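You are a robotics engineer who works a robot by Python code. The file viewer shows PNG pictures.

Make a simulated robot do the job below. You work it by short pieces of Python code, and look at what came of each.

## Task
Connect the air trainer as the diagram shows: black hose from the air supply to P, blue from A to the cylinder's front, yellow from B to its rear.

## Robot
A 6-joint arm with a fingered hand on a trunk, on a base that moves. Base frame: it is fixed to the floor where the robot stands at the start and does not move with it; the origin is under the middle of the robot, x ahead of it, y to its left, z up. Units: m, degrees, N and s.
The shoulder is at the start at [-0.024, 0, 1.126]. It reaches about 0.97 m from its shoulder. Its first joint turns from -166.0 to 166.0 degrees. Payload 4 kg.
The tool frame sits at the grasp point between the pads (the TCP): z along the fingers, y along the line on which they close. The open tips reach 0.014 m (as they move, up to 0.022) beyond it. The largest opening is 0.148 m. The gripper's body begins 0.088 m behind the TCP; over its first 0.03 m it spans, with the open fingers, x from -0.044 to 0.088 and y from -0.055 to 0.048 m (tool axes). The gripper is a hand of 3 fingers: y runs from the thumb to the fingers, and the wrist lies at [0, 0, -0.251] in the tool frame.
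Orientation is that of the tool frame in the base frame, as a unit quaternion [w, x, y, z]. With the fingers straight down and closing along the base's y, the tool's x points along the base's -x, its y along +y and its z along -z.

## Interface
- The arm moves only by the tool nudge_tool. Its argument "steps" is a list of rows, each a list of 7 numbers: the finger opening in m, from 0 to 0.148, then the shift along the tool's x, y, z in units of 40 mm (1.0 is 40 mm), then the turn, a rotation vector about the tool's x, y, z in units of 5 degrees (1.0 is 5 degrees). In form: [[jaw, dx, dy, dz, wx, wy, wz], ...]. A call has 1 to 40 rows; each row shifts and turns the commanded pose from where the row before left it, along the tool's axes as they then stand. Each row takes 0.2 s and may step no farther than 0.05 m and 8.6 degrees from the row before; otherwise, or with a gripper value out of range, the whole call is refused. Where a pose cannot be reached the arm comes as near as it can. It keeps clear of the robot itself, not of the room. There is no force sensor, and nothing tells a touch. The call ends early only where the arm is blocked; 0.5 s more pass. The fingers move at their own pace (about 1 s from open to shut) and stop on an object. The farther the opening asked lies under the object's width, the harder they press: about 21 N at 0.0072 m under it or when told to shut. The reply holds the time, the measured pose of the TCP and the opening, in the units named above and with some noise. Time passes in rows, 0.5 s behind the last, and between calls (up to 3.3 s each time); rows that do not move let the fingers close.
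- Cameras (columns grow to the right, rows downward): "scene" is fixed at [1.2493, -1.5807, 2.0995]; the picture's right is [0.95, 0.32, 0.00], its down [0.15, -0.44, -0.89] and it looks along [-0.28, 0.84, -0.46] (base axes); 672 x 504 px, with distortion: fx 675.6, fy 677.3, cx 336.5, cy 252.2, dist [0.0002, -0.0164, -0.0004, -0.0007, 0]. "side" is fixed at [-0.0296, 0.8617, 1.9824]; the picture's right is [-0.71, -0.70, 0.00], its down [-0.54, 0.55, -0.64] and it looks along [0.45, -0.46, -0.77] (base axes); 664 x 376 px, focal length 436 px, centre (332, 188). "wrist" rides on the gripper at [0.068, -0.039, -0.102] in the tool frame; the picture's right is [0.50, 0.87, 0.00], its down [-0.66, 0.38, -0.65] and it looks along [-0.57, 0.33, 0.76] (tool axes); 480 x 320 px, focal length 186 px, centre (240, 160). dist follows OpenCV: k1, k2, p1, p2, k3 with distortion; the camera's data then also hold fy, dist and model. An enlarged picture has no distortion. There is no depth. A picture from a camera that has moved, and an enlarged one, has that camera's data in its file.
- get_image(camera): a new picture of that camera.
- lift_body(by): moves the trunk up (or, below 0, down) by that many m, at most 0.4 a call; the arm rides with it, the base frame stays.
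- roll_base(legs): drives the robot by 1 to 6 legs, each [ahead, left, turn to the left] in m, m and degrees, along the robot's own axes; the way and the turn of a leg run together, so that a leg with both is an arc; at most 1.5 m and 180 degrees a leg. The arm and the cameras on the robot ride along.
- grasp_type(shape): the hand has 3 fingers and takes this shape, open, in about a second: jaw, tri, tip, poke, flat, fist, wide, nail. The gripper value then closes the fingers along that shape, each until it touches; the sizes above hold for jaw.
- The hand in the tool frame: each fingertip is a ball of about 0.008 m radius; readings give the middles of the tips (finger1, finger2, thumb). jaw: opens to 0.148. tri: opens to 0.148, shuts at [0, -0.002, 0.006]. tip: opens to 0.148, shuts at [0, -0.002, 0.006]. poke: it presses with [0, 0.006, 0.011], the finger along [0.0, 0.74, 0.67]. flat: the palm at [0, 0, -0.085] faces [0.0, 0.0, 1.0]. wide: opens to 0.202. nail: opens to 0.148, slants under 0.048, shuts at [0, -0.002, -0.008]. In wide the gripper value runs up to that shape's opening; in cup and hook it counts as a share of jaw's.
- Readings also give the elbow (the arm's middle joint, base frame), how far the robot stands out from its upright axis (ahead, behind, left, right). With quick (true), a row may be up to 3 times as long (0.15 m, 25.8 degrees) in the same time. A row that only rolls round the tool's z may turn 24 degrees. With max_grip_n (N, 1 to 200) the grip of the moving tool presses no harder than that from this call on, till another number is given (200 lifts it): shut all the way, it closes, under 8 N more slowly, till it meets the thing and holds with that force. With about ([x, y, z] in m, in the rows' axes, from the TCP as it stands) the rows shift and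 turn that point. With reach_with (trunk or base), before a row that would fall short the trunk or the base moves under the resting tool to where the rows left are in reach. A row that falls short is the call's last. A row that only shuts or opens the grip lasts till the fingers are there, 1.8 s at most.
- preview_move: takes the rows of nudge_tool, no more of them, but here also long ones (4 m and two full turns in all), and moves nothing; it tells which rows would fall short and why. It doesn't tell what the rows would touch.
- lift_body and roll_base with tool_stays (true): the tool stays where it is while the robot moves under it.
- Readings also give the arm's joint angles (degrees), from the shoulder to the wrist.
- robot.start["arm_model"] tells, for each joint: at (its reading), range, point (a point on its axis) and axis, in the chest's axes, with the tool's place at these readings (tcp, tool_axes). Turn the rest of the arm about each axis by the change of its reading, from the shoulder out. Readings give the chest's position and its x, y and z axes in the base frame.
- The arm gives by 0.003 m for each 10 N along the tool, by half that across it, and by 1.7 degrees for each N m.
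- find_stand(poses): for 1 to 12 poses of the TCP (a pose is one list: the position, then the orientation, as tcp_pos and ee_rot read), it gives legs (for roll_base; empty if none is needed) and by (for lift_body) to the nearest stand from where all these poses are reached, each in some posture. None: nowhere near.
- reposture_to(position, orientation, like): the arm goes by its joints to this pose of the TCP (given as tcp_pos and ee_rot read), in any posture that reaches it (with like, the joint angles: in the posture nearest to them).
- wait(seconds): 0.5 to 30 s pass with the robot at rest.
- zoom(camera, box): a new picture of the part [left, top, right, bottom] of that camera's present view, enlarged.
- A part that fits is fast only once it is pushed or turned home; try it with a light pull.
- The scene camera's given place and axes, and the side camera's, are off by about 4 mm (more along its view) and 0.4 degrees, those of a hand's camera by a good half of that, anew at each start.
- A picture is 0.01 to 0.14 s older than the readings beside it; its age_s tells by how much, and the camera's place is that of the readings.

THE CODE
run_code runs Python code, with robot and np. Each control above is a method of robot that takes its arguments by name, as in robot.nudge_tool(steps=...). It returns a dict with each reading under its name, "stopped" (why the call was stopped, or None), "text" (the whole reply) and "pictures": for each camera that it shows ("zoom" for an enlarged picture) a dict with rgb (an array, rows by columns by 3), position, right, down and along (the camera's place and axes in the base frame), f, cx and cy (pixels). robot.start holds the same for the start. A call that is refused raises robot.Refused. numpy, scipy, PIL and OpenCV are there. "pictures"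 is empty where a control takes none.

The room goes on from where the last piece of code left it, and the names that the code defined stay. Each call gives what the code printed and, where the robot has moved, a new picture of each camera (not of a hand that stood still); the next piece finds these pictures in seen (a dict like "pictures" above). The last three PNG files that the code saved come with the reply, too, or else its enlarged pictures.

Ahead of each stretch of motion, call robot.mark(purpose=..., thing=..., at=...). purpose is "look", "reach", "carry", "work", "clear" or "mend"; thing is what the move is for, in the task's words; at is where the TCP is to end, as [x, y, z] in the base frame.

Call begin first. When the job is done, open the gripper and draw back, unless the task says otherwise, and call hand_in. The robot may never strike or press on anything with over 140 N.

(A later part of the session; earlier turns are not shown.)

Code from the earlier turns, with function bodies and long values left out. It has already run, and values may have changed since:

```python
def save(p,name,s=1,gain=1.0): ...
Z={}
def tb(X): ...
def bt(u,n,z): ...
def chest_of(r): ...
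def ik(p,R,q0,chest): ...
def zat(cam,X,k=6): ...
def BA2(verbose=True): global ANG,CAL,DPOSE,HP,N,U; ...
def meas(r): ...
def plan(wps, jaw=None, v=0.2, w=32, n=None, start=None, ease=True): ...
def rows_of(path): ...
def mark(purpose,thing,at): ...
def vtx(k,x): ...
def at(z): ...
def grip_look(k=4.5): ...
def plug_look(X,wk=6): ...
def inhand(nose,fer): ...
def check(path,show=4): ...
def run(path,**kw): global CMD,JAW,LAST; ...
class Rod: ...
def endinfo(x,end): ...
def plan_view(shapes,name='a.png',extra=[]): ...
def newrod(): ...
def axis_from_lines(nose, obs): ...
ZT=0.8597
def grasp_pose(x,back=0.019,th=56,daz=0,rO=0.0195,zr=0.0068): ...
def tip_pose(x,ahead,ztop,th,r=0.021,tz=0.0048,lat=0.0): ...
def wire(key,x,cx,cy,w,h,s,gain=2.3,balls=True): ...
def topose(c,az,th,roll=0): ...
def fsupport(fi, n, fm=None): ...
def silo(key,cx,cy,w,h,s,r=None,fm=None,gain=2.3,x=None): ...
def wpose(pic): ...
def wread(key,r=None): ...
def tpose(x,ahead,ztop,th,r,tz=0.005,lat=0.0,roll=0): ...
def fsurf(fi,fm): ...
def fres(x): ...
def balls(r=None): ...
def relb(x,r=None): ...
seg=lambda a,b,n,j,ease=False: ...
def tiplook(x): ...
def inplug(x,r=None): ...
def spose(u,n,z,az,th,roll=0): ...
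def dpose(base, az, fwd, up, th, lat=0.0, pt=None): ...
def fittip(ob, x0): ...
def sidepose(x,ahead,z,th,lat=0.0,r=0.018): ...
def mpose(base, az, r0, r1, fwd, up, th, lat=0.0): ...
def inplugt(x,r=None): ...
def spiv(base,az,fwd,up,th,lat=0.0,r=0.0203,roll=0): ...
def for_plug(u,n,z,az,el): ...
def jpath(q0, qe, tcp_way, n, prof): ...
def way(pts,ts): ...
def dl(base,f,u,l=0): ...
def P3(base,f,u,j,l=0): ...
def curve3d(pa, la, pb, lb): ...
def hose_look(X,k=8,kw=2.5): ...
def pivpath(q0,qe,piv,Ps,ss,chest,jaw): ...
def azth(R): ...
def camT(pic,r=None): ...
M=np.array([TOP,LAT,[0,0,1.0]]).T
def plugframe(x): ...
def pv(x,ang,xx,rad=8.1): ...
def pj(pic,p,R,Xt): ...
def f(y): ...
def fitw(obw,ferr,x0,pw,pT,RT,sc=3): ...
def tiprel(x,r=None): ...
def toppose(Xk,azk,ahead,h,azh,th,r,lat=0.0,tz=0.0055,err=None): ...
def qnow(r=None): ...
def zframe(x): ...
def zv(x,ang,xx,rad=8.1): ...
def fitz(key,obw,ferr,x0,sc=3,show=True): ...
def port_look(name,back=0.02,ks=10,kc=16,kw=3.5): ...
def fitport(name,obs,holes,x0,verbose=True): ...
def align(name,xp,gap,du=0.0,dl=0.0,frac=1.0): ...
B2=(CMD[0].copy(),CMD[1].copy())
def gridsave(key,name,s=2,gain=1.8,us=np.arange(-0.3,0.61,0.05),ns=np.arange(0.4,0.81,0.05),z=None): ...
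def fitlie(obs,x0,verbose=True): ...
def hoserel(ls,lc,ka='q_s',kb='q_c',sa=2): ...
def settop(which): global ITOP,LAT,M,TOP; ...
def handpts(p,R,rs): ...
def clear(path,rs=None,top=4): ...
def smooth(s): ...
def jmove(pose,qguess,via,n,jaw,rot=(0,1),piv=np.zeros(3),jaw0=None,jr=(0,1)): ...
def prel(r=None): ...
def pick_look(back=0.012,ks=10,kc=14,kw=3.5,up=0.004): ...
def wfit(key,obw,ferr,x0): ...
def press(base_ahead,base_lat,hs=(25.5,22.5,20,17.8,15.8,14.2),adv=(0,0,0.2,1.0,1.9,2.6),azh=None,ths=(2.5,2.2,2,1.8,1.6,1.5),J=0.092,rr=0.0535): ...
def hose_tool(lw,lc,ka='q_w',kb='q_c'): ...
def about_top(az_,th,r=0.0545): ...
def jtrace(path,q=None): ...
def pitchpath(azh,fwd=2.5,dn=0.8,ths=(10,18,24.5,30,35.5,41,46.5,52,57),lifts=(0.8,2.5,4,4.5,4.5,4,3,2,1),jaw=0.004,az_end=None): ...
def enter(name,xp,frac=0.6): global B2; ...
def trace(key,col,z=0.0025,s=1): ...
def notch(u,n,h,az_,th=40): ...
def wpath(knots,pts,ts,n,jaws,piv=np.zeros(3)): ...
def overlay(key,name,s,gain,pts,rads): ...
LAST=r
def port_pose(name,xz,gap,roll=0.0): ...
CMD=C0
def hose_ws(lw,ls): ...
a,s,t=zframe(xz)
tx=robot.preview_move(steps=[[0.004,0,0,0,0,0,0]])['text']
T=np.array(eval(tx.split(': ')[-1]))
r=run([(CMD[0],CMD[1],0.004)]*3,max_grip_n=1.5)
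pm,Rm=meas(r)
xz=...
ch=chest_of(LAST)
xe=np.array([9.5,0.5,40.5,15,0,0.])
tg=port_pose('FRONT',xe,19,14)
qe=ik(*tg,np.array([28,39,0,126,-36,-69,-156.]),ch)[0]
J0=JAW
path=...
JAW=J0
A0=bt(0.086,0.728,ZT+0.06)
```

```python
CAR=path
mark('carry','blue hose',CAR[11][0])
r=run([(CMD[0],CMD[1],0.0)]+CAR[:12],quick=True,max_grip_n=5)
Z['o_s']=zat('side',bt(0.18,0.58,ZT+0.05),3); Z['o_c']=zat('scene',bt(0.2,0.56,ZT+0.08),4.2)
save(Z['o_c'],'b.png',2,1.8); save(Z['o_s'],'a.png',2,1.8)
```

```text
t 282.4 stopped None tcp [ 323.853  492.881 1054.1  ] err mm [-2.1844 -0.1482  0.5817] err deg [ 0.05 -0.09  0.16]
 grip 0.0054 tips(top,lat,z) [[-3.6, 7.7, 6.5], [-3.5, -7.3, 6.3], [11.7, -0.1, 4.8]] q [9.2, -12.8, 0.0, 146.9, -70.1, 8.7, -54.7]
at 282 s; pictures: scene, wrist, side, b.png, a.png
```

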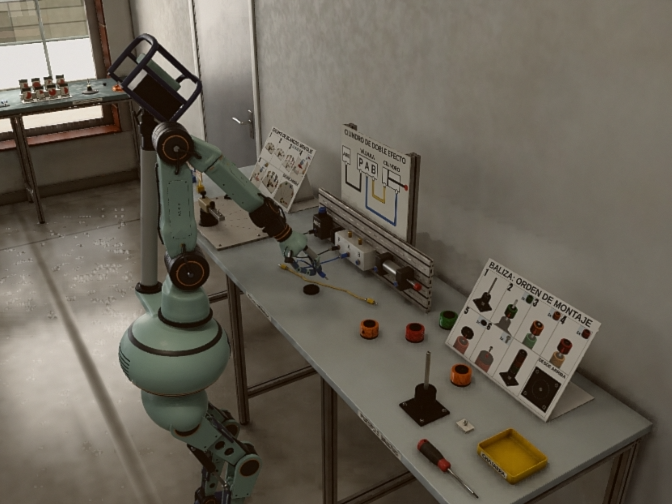

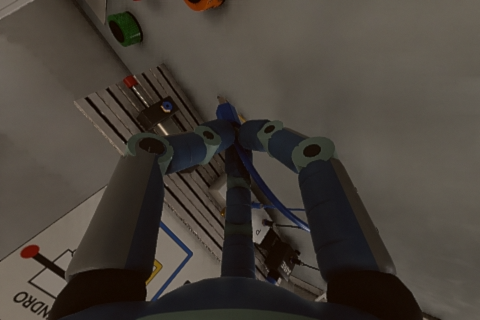

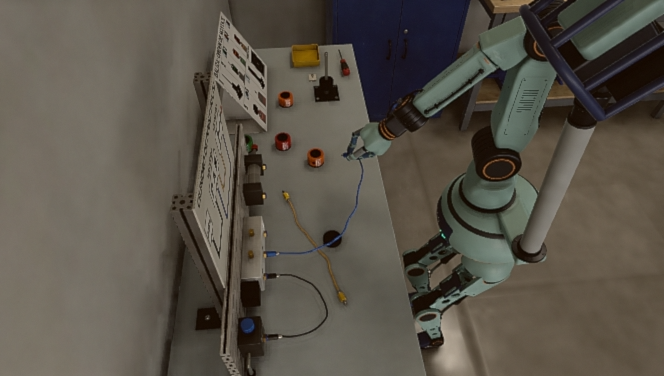

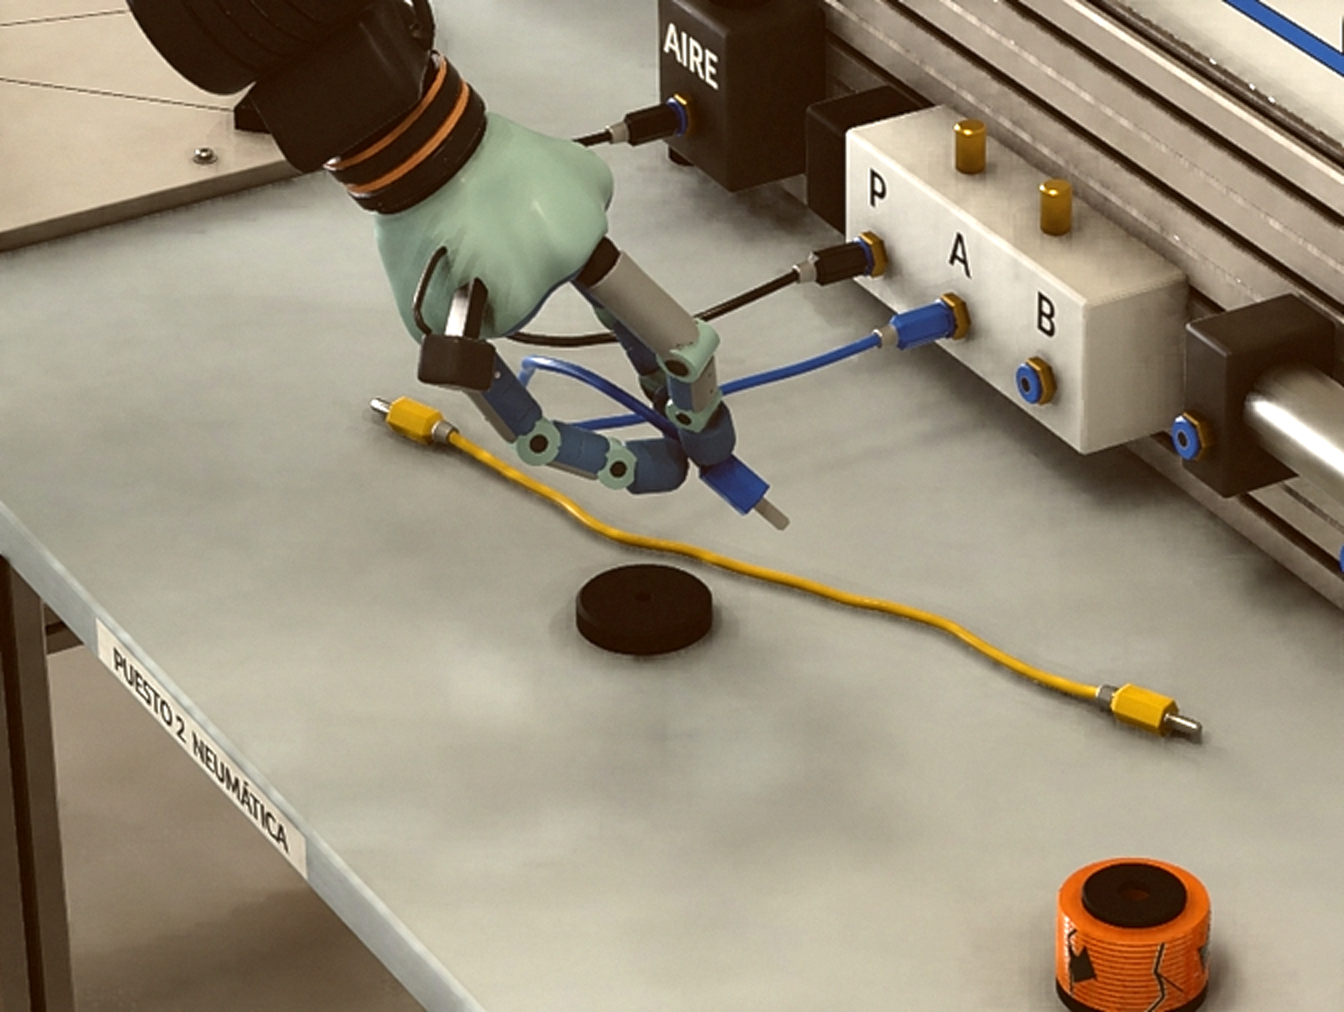

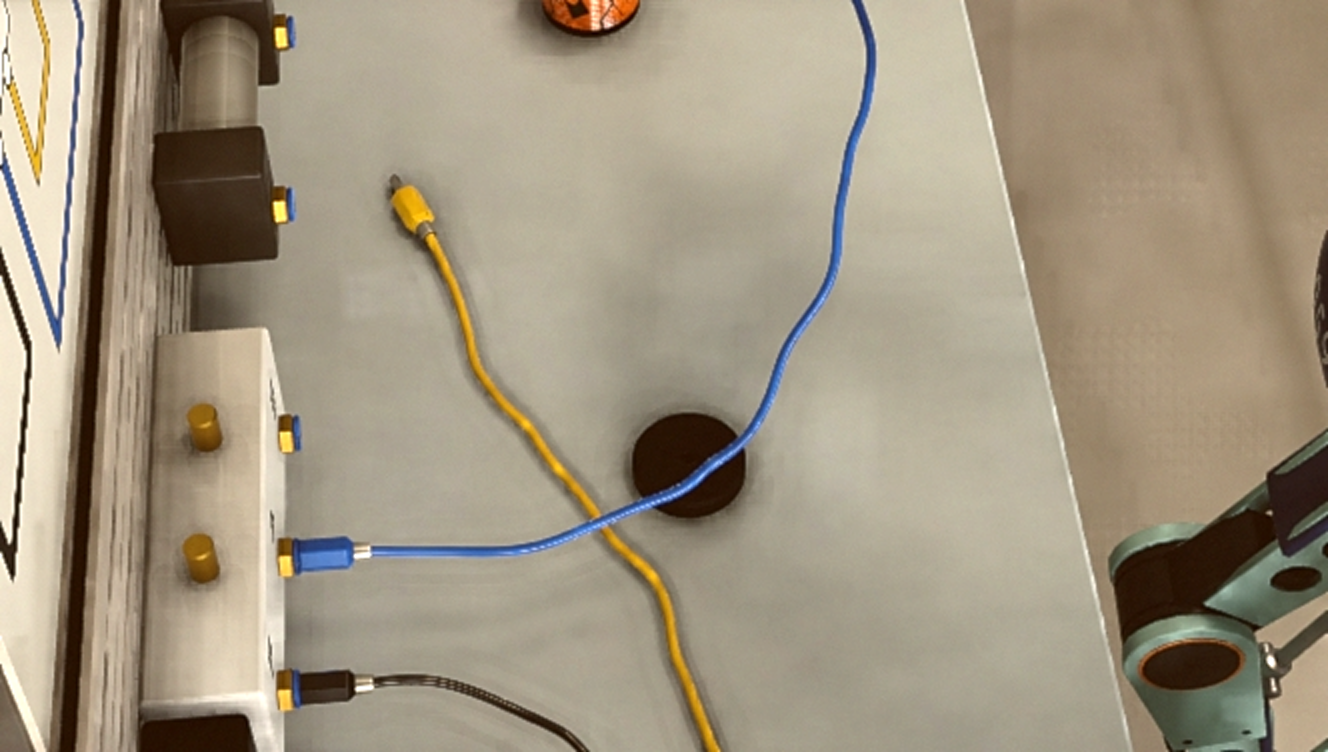

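```python
mark('carry','blue hose',CAR[-1][0])
print(robot.preview_move(steps=rows_of(CAR[12:]))['text'][:40])
r=run(CAR[12:],quick=True,max_grip_n=5); ch=chest_of(r)
port_look('FRONT',0.035,8,14,3)
```

```text
every row is in reach
fingertips at the 
t 286.2 stopped None tcp [396.4275 686.3595 950.4   ] err mm [-0.165   0.9611 -0.3568] err deg [ 0.03 -0.09 -0.11]
 grip 0.0055 tips(top,lat,z) [[-3.6, 7.7, 6.5], [-3.3, -7.5, 5.5], [11.7, -0.1, 4.8]] q [28.2, 40.6, 0.0, 125.7, -34.0, -71.5, -158.5]
at 286 s; pictures: scene, wrist, side, a.png, b.png, c.png
```

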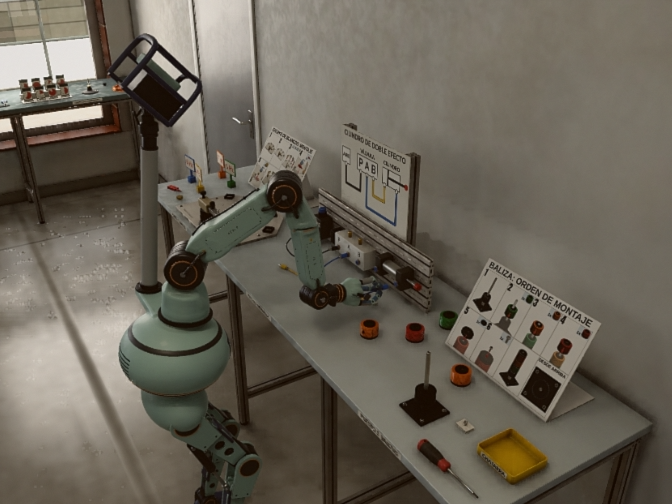

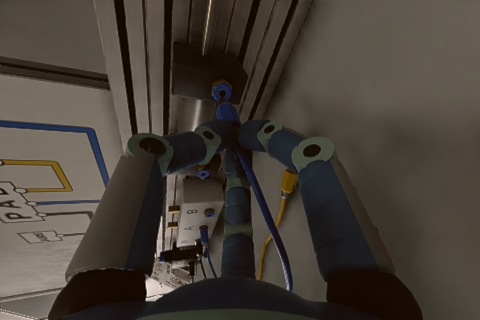

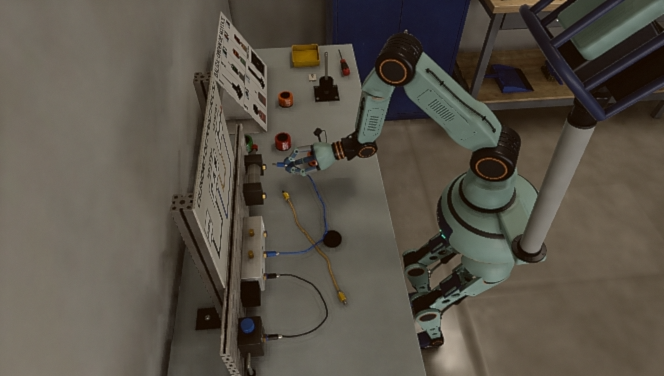

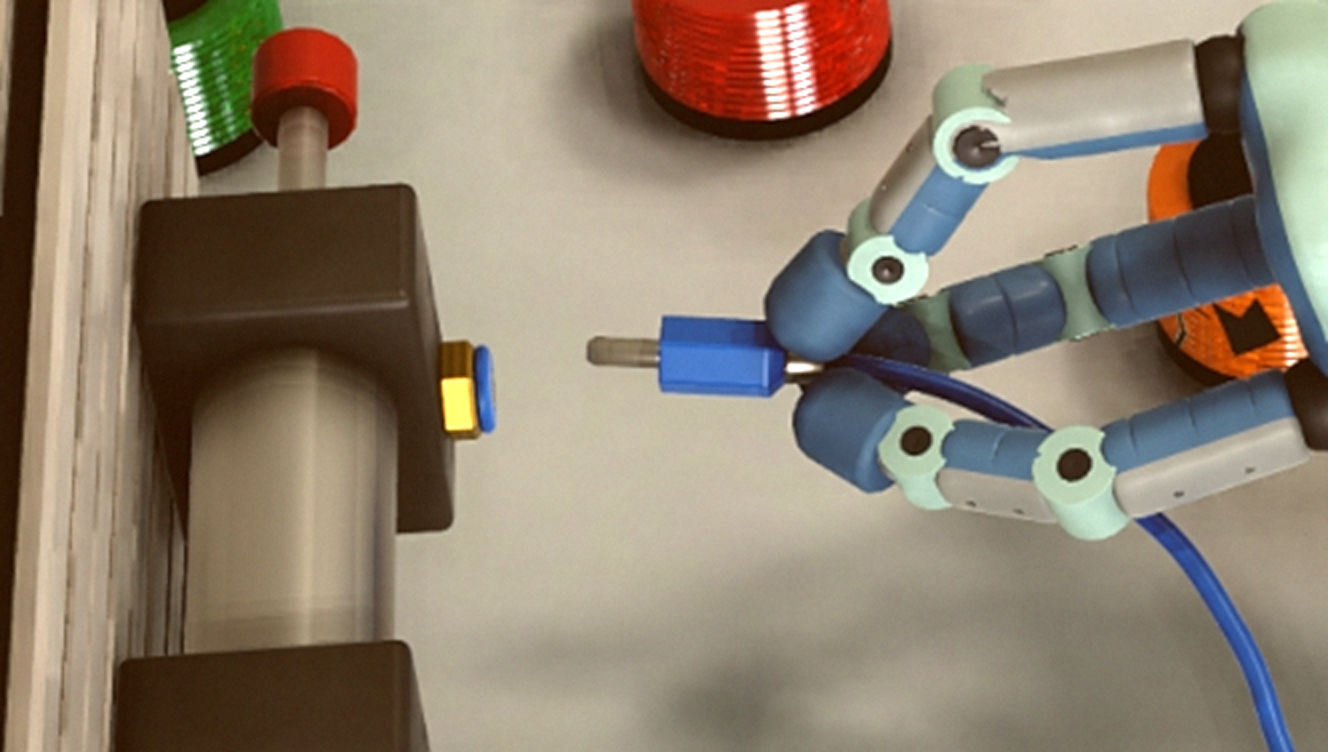

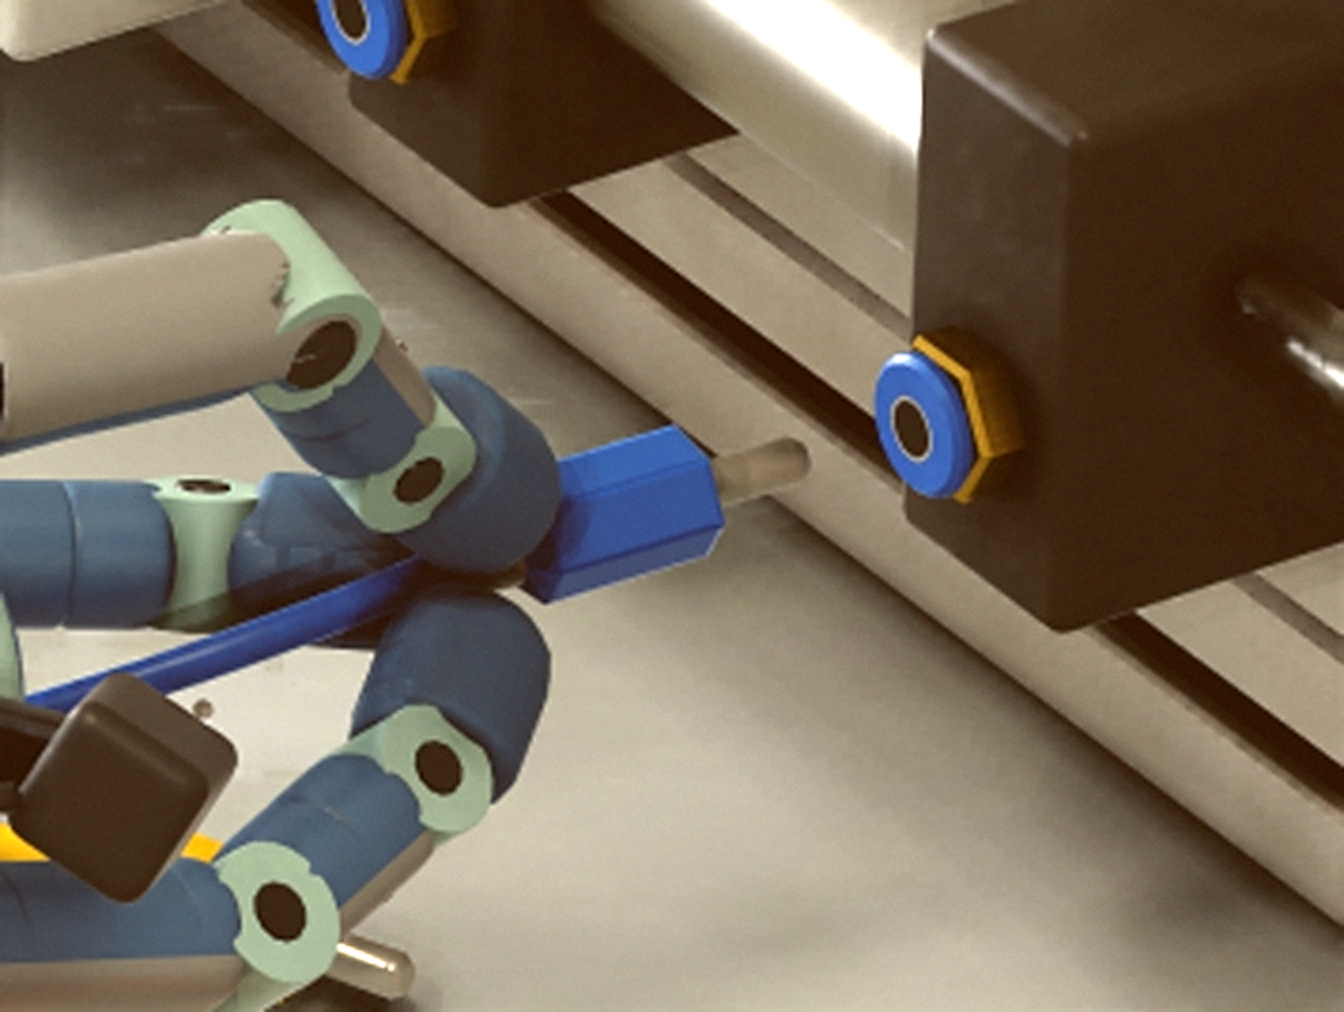

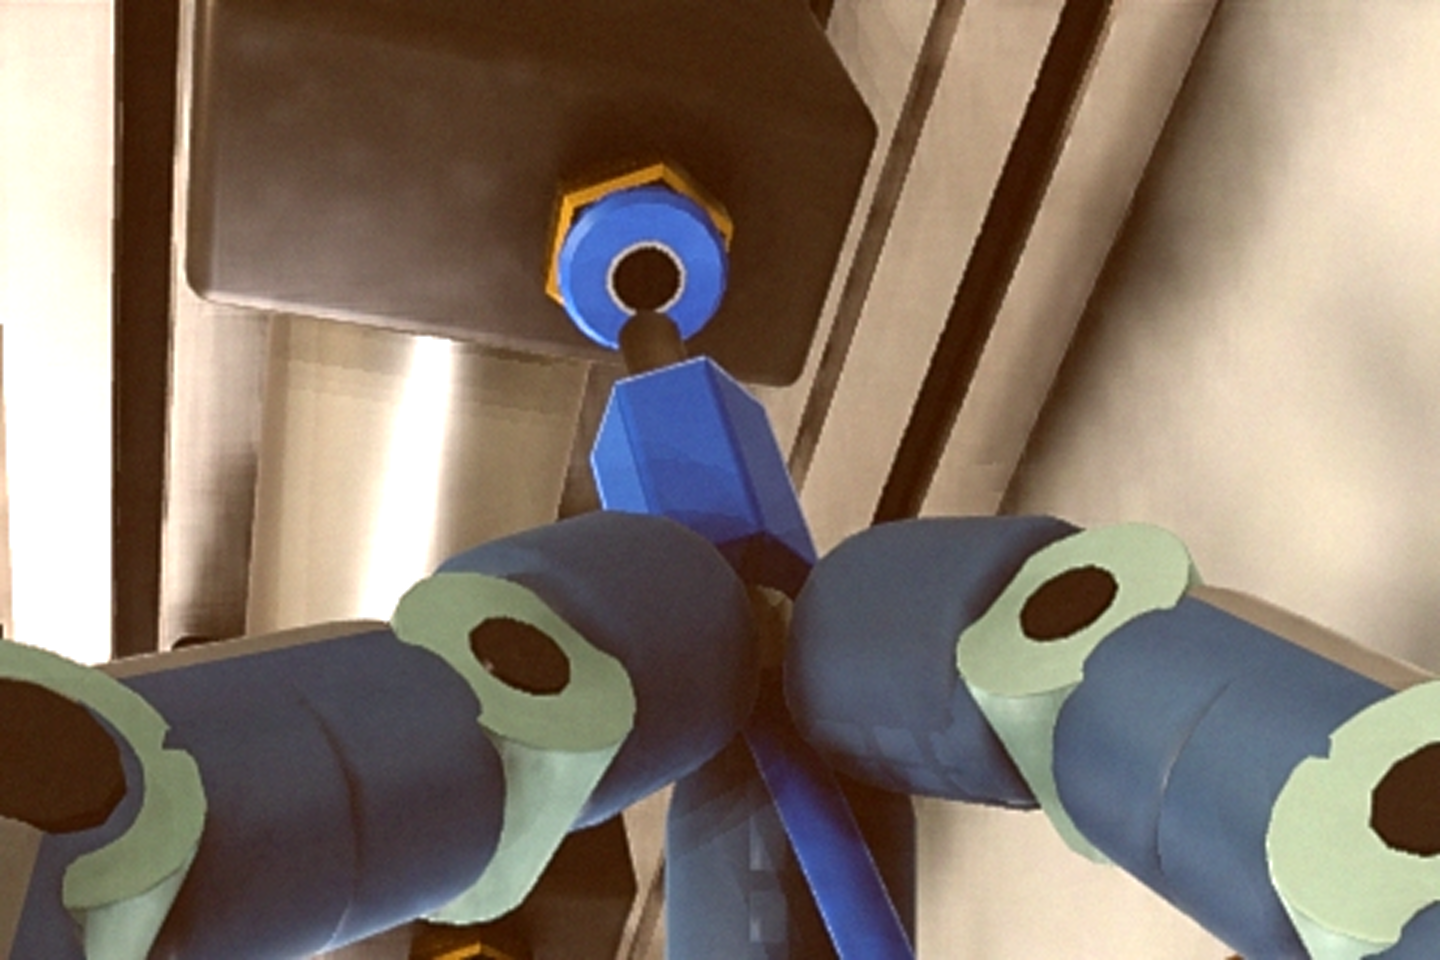

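```python
obs={'q_w':[(30,0,8.1,592,458),(-30,0,8.1,615,383),(-90,0,8.1,707,357),(-150,0,8.1,765,407),(-90,-22,8.1,762,533)],
     'q_c':[(0,15,0,802,456)],
     'q_s':[(0,15,0,588,350),(0,0,0,661,353),(0,-22,0,772,358)]}
holes={'q_w':(646,278),'q_c':(911,428),'q_s':(492,389)}
xp=fitport('FRONT',obs,holes,[0,0,-33,0,0,0])
xp2=fitport('FRONT',{'q_w':obs['q_w']},holes,[0,0,-33,0,0,0])
w=align('FRONT',xp,4.5); print(tb(w[0]),azth(w[1]),np.round(ik(*w,qnow(),ch)[0],1))
```

```text
offsets px {'q_w': array([-10.4,  -9.3]), 'q_c': array([-0.1,  1. ]), 'q_s': array([1.4, 1.6])} rms 0.77
hex front (up,lat,n) [  3.7   3.2 -34.6] tilt up/lat [2.4 6. ] roll -2.3 nose [  4.3   4.8 -19.7]
offsets px {'q_w': array([-10.4,  -9.3])} rms 0.49
hex front (up,lat,n) [  3.5   2.9 -34.1] tilt up/lat [2.2 6. ] roll -2.3 nose [  4.1   4.5 -19.2]
[0.3977 0.7003 0.9488] (np.float64(95.4), np.float64(72.5), np.float64(-14.1)) [  30.2   40.8    0.   120.4  -44.   -66.5 -153.5]
at 286 s; pictures: none, as the robot has not moved
```

```python
path=plan([w],0.0,v=0.04,w=12); print(len(path)); clear(path)
mark('carry','blue hose',w[0])
r=run(path,max_grip_n=5)
port_look('FRONT',0.015,12,22,4.5)
```

```text
5
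clear mm: [('orange', 32, 4, 'body'), ('cFRONT', 44, 4, 'fing'), ('cyl', 54, 4, 'fing'), ('table', 60, 4, 'fing')]
t 287.5 stopped None tcp [399.7968 699.1883 948.8   ] err mm [ 2.1298 -1.0822  0.0127] err deg [-0.06  0.14  0.  ]
 grip 0.0055 tips(top,lat,z) [[-3.6, 7.7, 6.5], [-3.3, -7.5, 5.5], [11.7, -0.1, 4.8]] q [30.4, 40.8, 0.0, 120.3, -44.3, -66.5, -153.2]
at 288 s; pictures: scene, wrist, side, a.png, b.png, c.png
```

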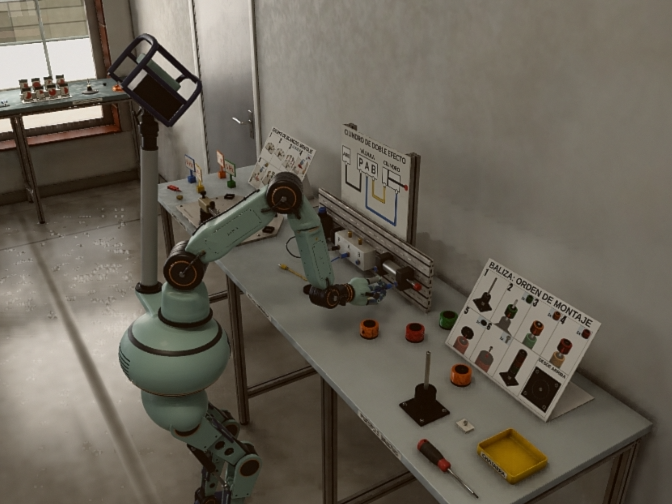

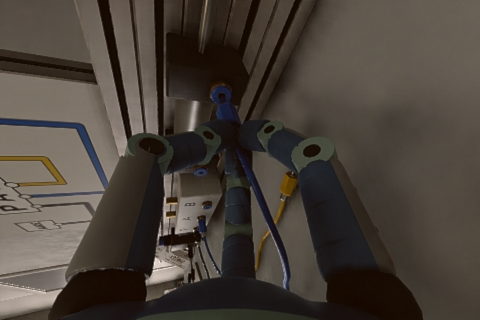

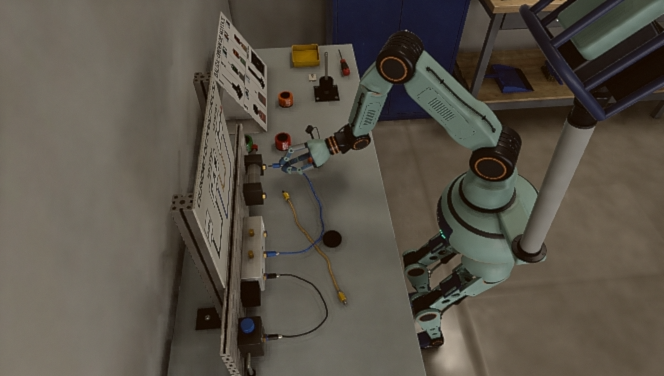

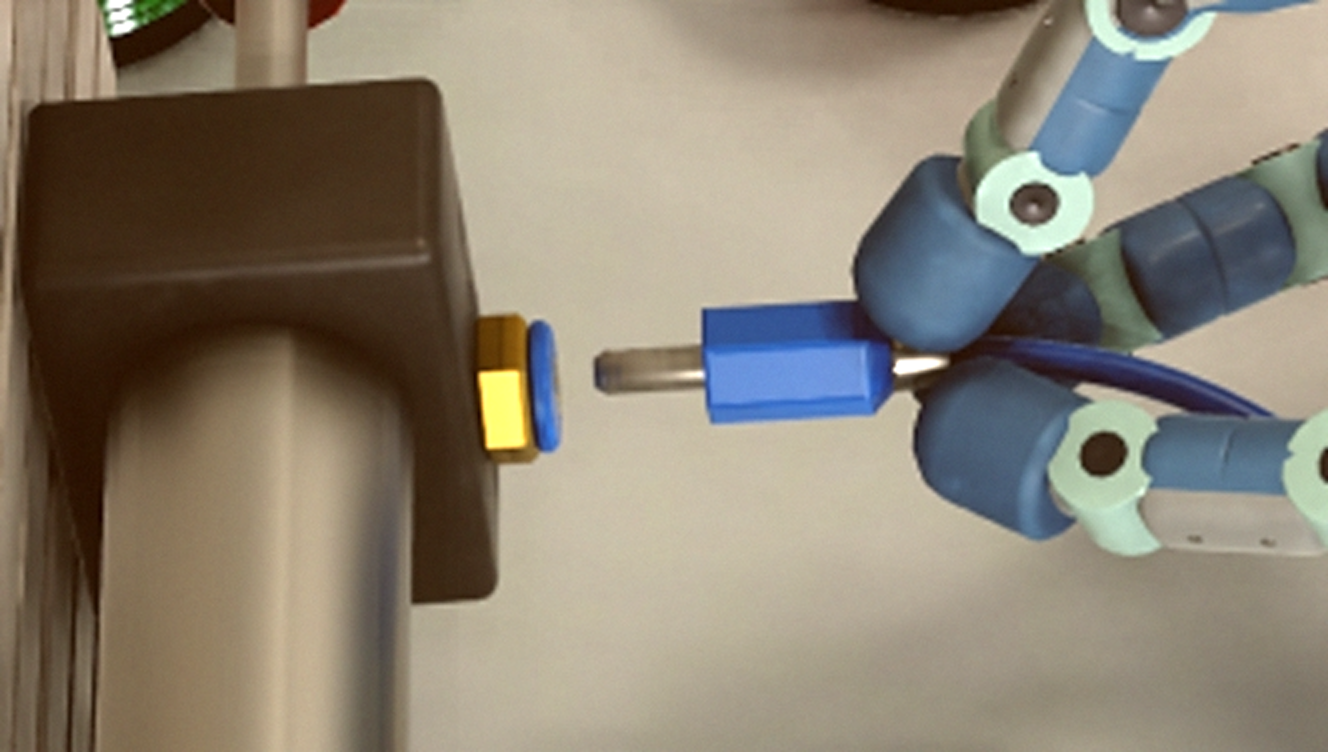

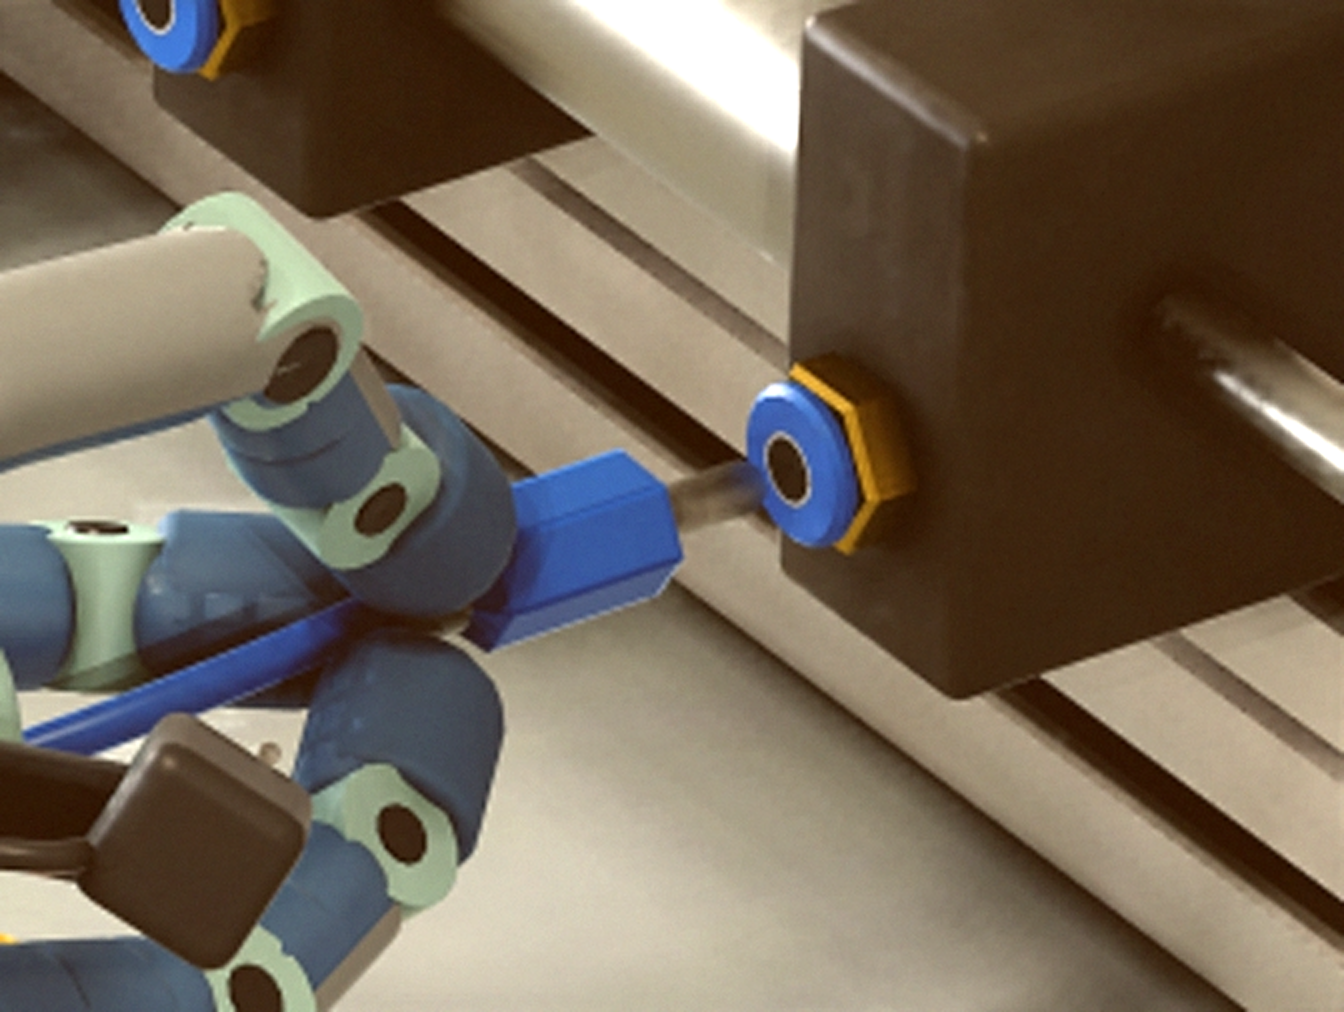

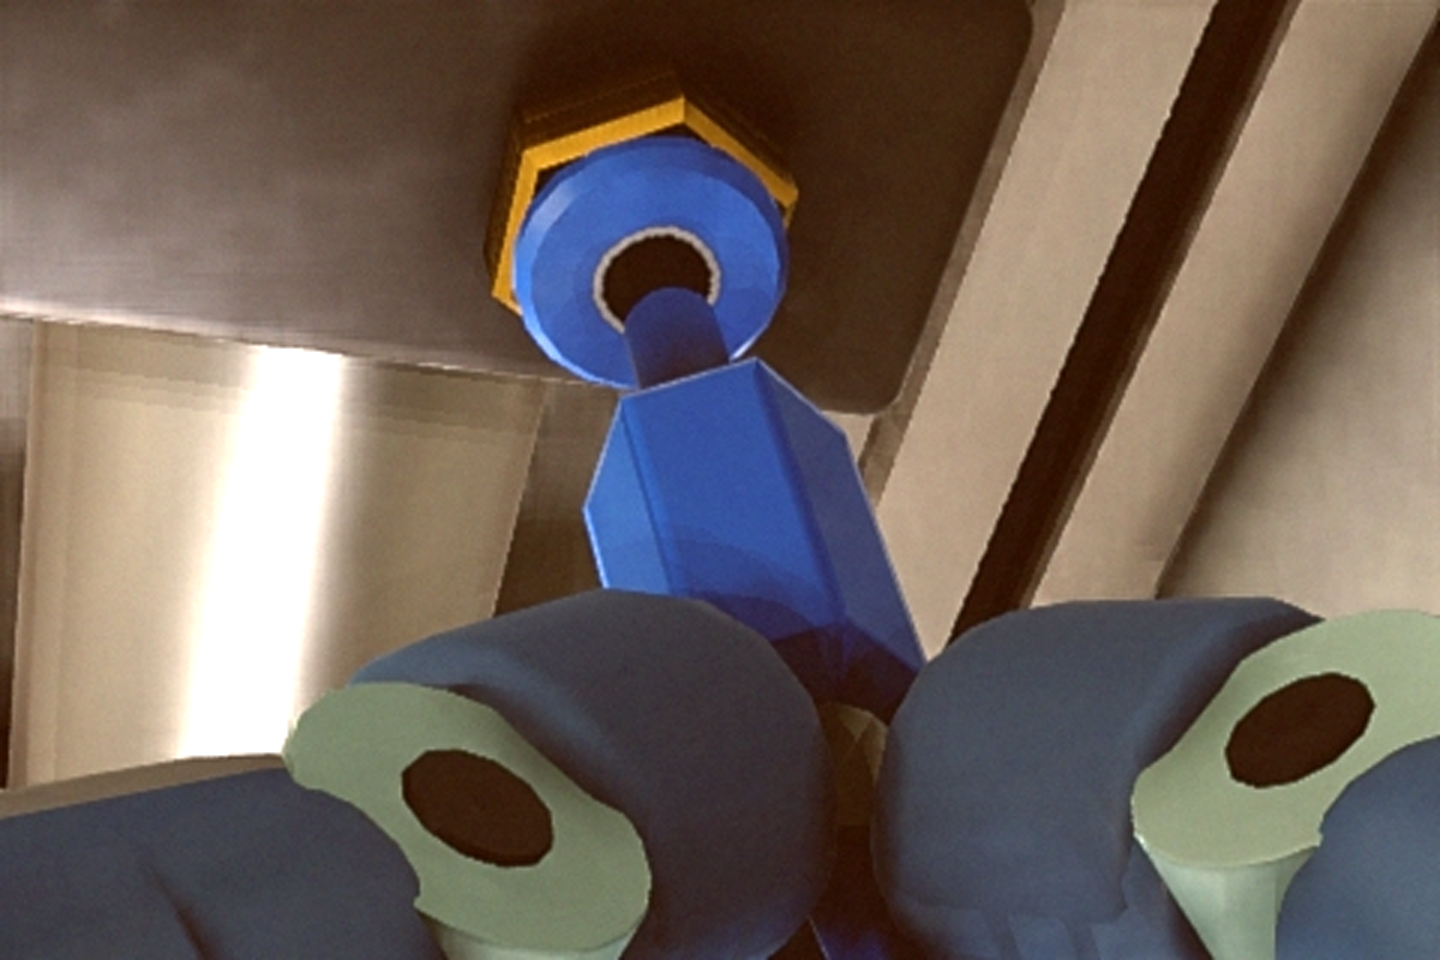

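```python
obs={'q_w':[(30,0,8.1,584,510),(-30,0,8.1,620,397),(-90,0,8.1,757,358),(-150,0,8.1,845,435),(-90,-22,8.1,840,622)],
     'q_c':[(0,15,0,757,485)],
     'q_s':[(0,15,0,595,372),(0,0,0,706,365),(0,-22,0,872,356)]}
holes={'q_w':(657,283),'q_c':(787,469),'q_s':(556,386)}
xp=fitport('FRONT',obs,holes,[0,0,-20,0,0,-2])
xp2=fitport('FRONT',{'q_w':obs['q_w']},holes,[0,0,-20,0,0,-2])
```

```text
offsets px {'q_w': array([-19.1, -46.2]), 'q_c': array([-0.3,  2.2]), 'q_s': array([3.2, 2.6])} rms 1.57
hex front (up,lat,n) [  0.6   1.5 -20.3] tilt up/lat [-0.2 -0.3] roll -2.6 nose [ 0.5  1.4 -5.3]
offsets px {'q_w': array([-19.1, -46.2])} rms 0.73
hex front (up,lat,n) [  1.    2.2 -21.3] tilt up/lat [-0.6 -1. ] roll -2.8 nose [ 0.8  2.  -6.3]
at 288 s; pictures: none, as the robot has not moved
```

```python
path=enter('FRONT',xp); print([np.round(tb(p[0]),4) for p in path])
mark('carry','blue hose',path[-1][0])
r=run(path,max_grip_n=5)
port_look('FRONT',0.015,12,22,4.5)
```

```text
[array([0.3961, 0.7035, 0.9482]), array([0.3961, 0.706 , 0.9482]), array([0.3961, 0.7085, 0.9482]), array([0.3961, 0.7115, 0.9482]), array([0.3961, 0.7145, 0.9482])]
t 288.9 stopped None tcp [395.407  711.8006 948.9   ] err mm [-0.6589 -2.7376  0.724 ] err deg [-0.01  0.2   0.16]
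 grip 0.0057 tips(top,lat,z) [[-3.4, 7.0, 5.8], [-3.3, -7.5, 5.5], [11.7, -0.1, 4.8]] q [29.1, 41.3, 0.0, 118.6, -43.3, -65.4, -152.6]
at 289 s; pictures: scene, wrist, side, a.png, b.png, c.png
```

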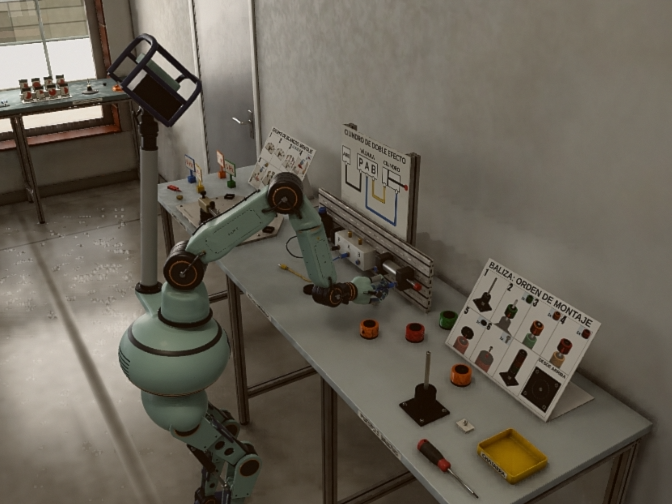

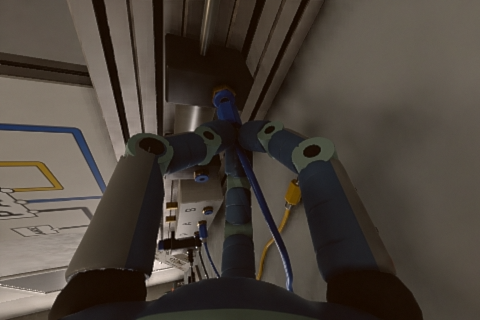

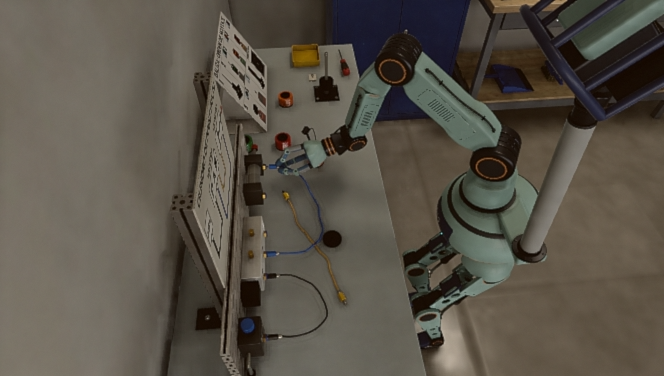

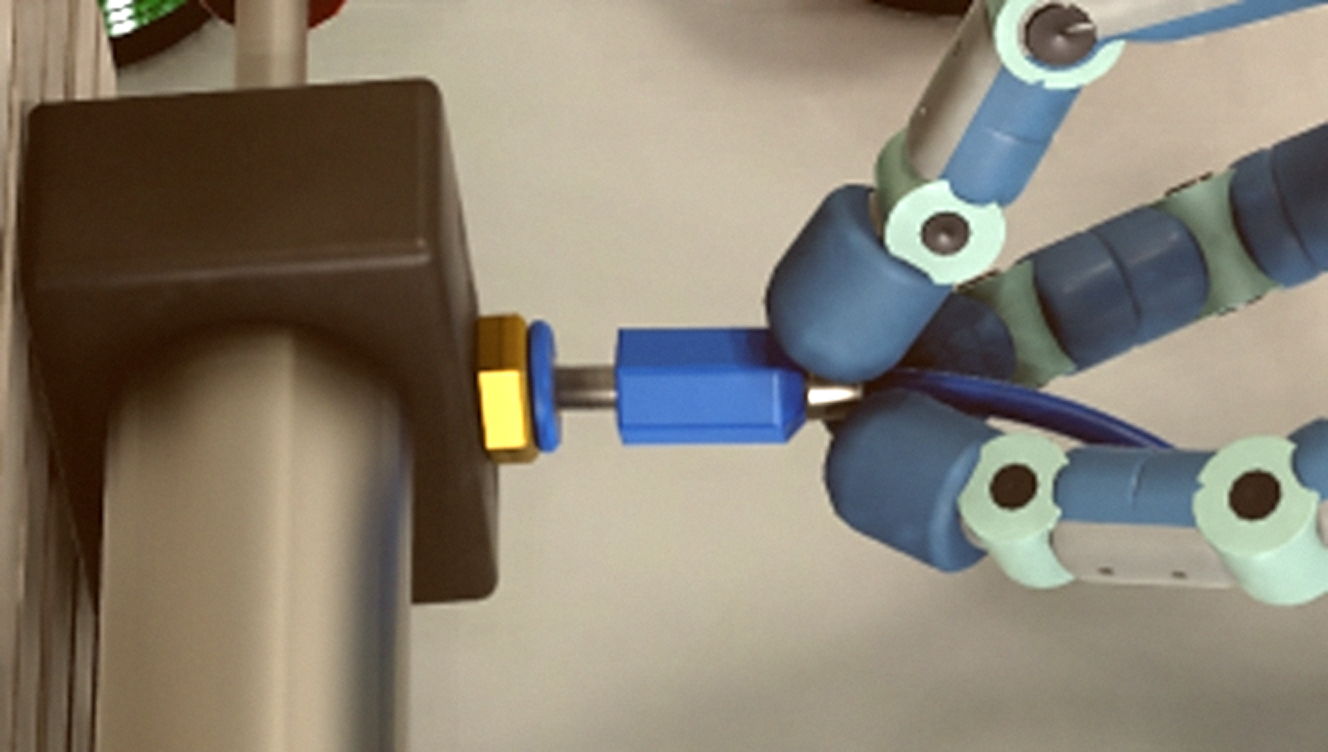

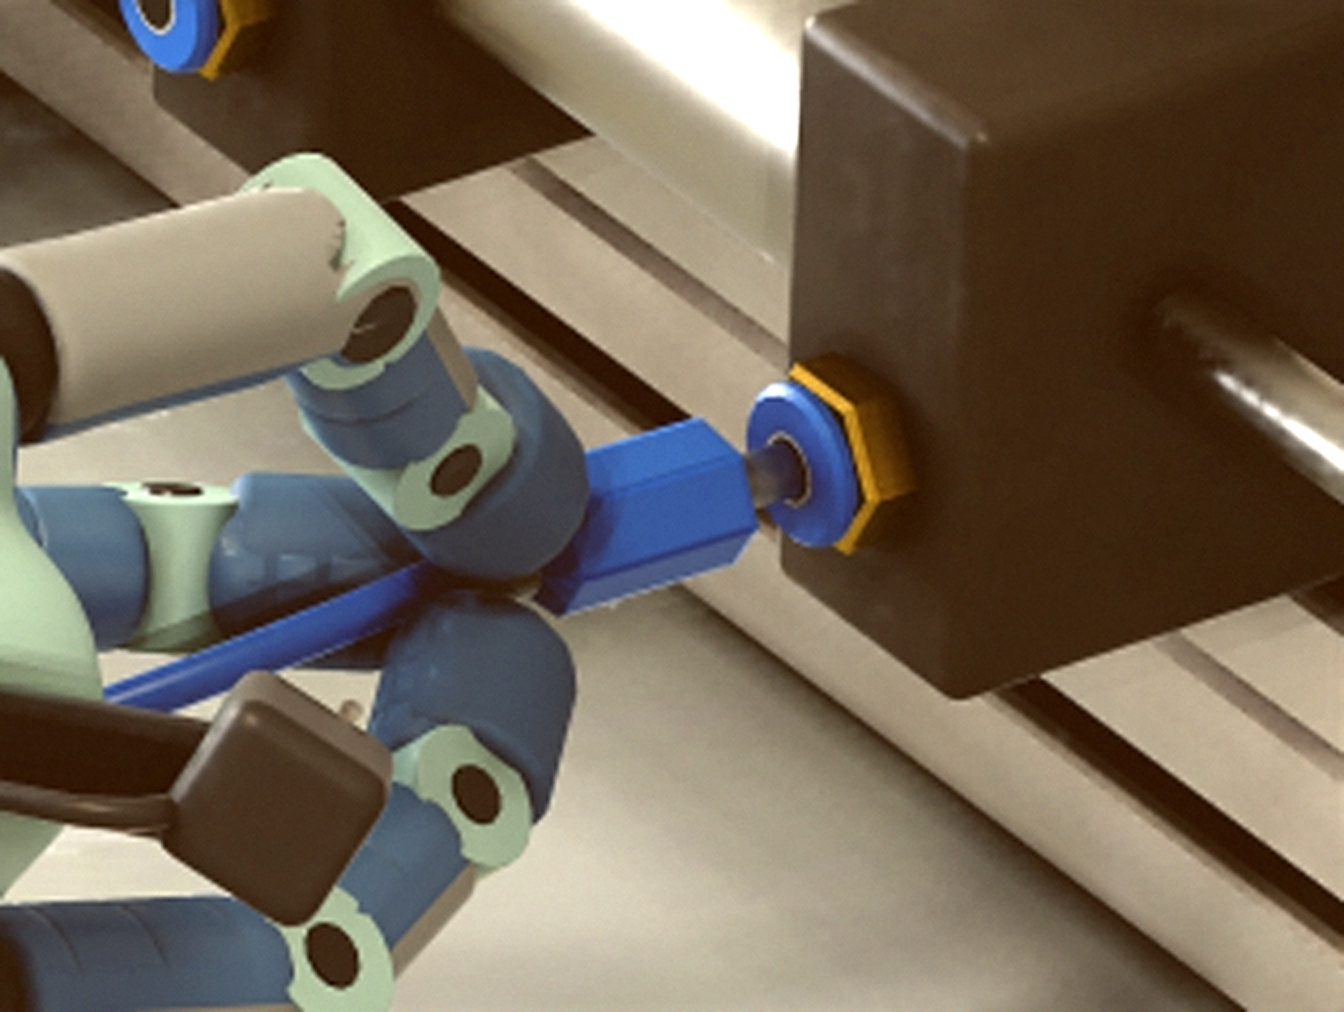

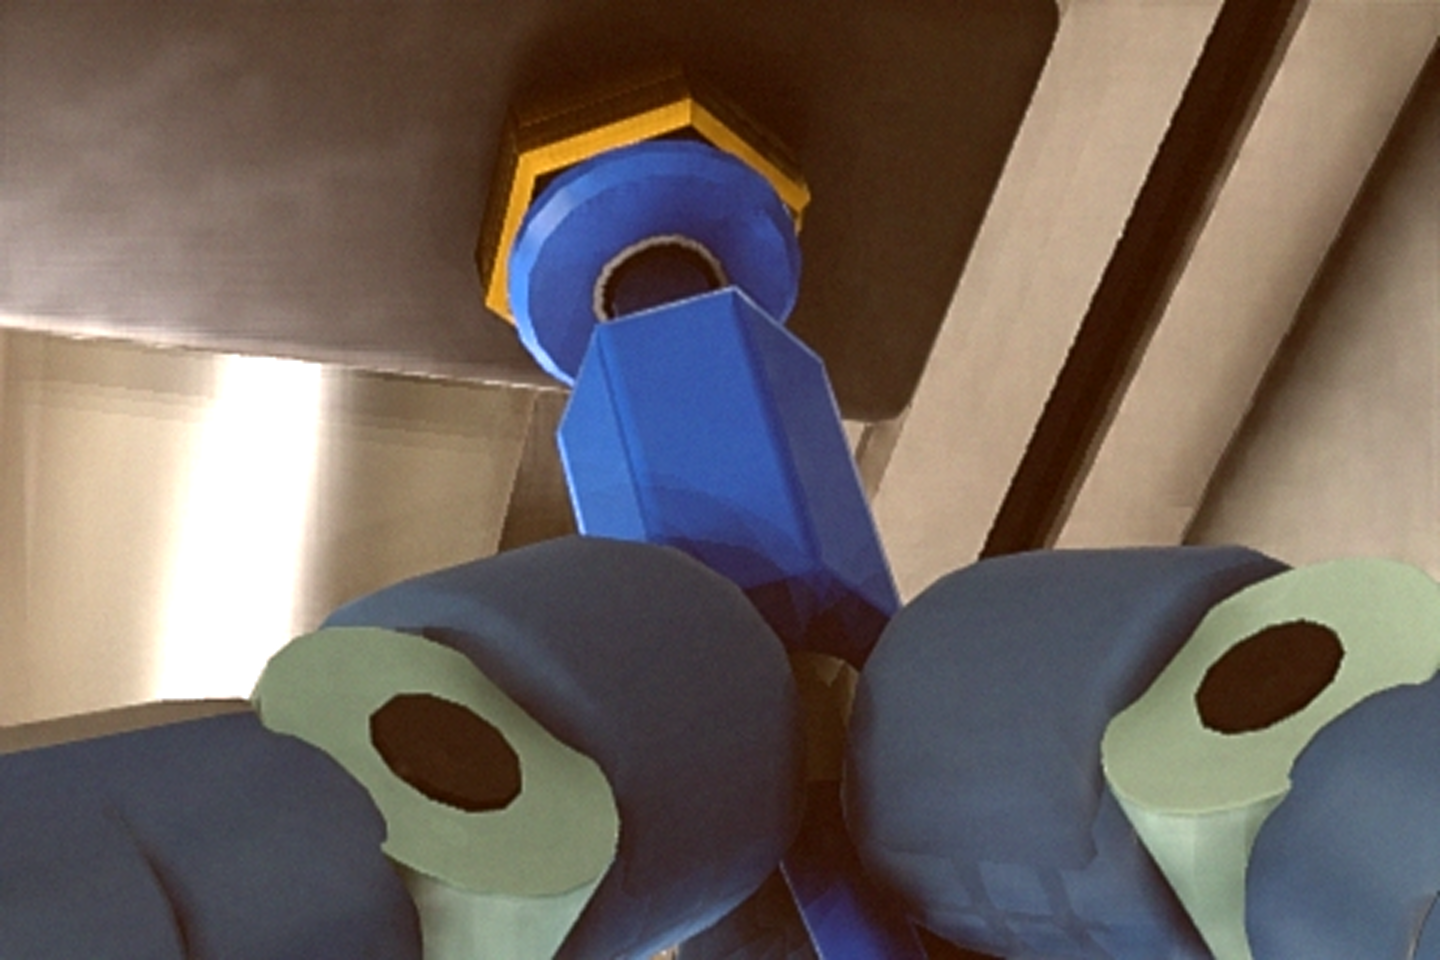

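```python
B2=(B2[0]+U*0.0007,B2[1])
path=[(B2[0]+N*d*1e-3,B2[1],0.0) for d in (9.5,10.5,13,16,19,21.5,23.5)]
mark('work','blue hose',path[-1][0])
r=run(path,max_grip_n=14)
port_look('FRONT',0.015,12,22,4.5)
```

```text
t 290.4 stopped None tcp [396.5353 722.6324 950.    ] err mm [-0.2305 -6.4059  1.824 ] err deg [-0.01  0.2   0.16]
 grip 0.0057 tips(top,lat,z) [[-4.6, 7.8, 6.2], [-5.1, -7.8, 6.2], [10.2, -0.9, 4.0]] q [28.7, 41.8, 0.0, 116.5, -43.4, -64.1, -151.5]
at 290 s; pictures: scene, wrist, side, a.png, b.png, c.png
```

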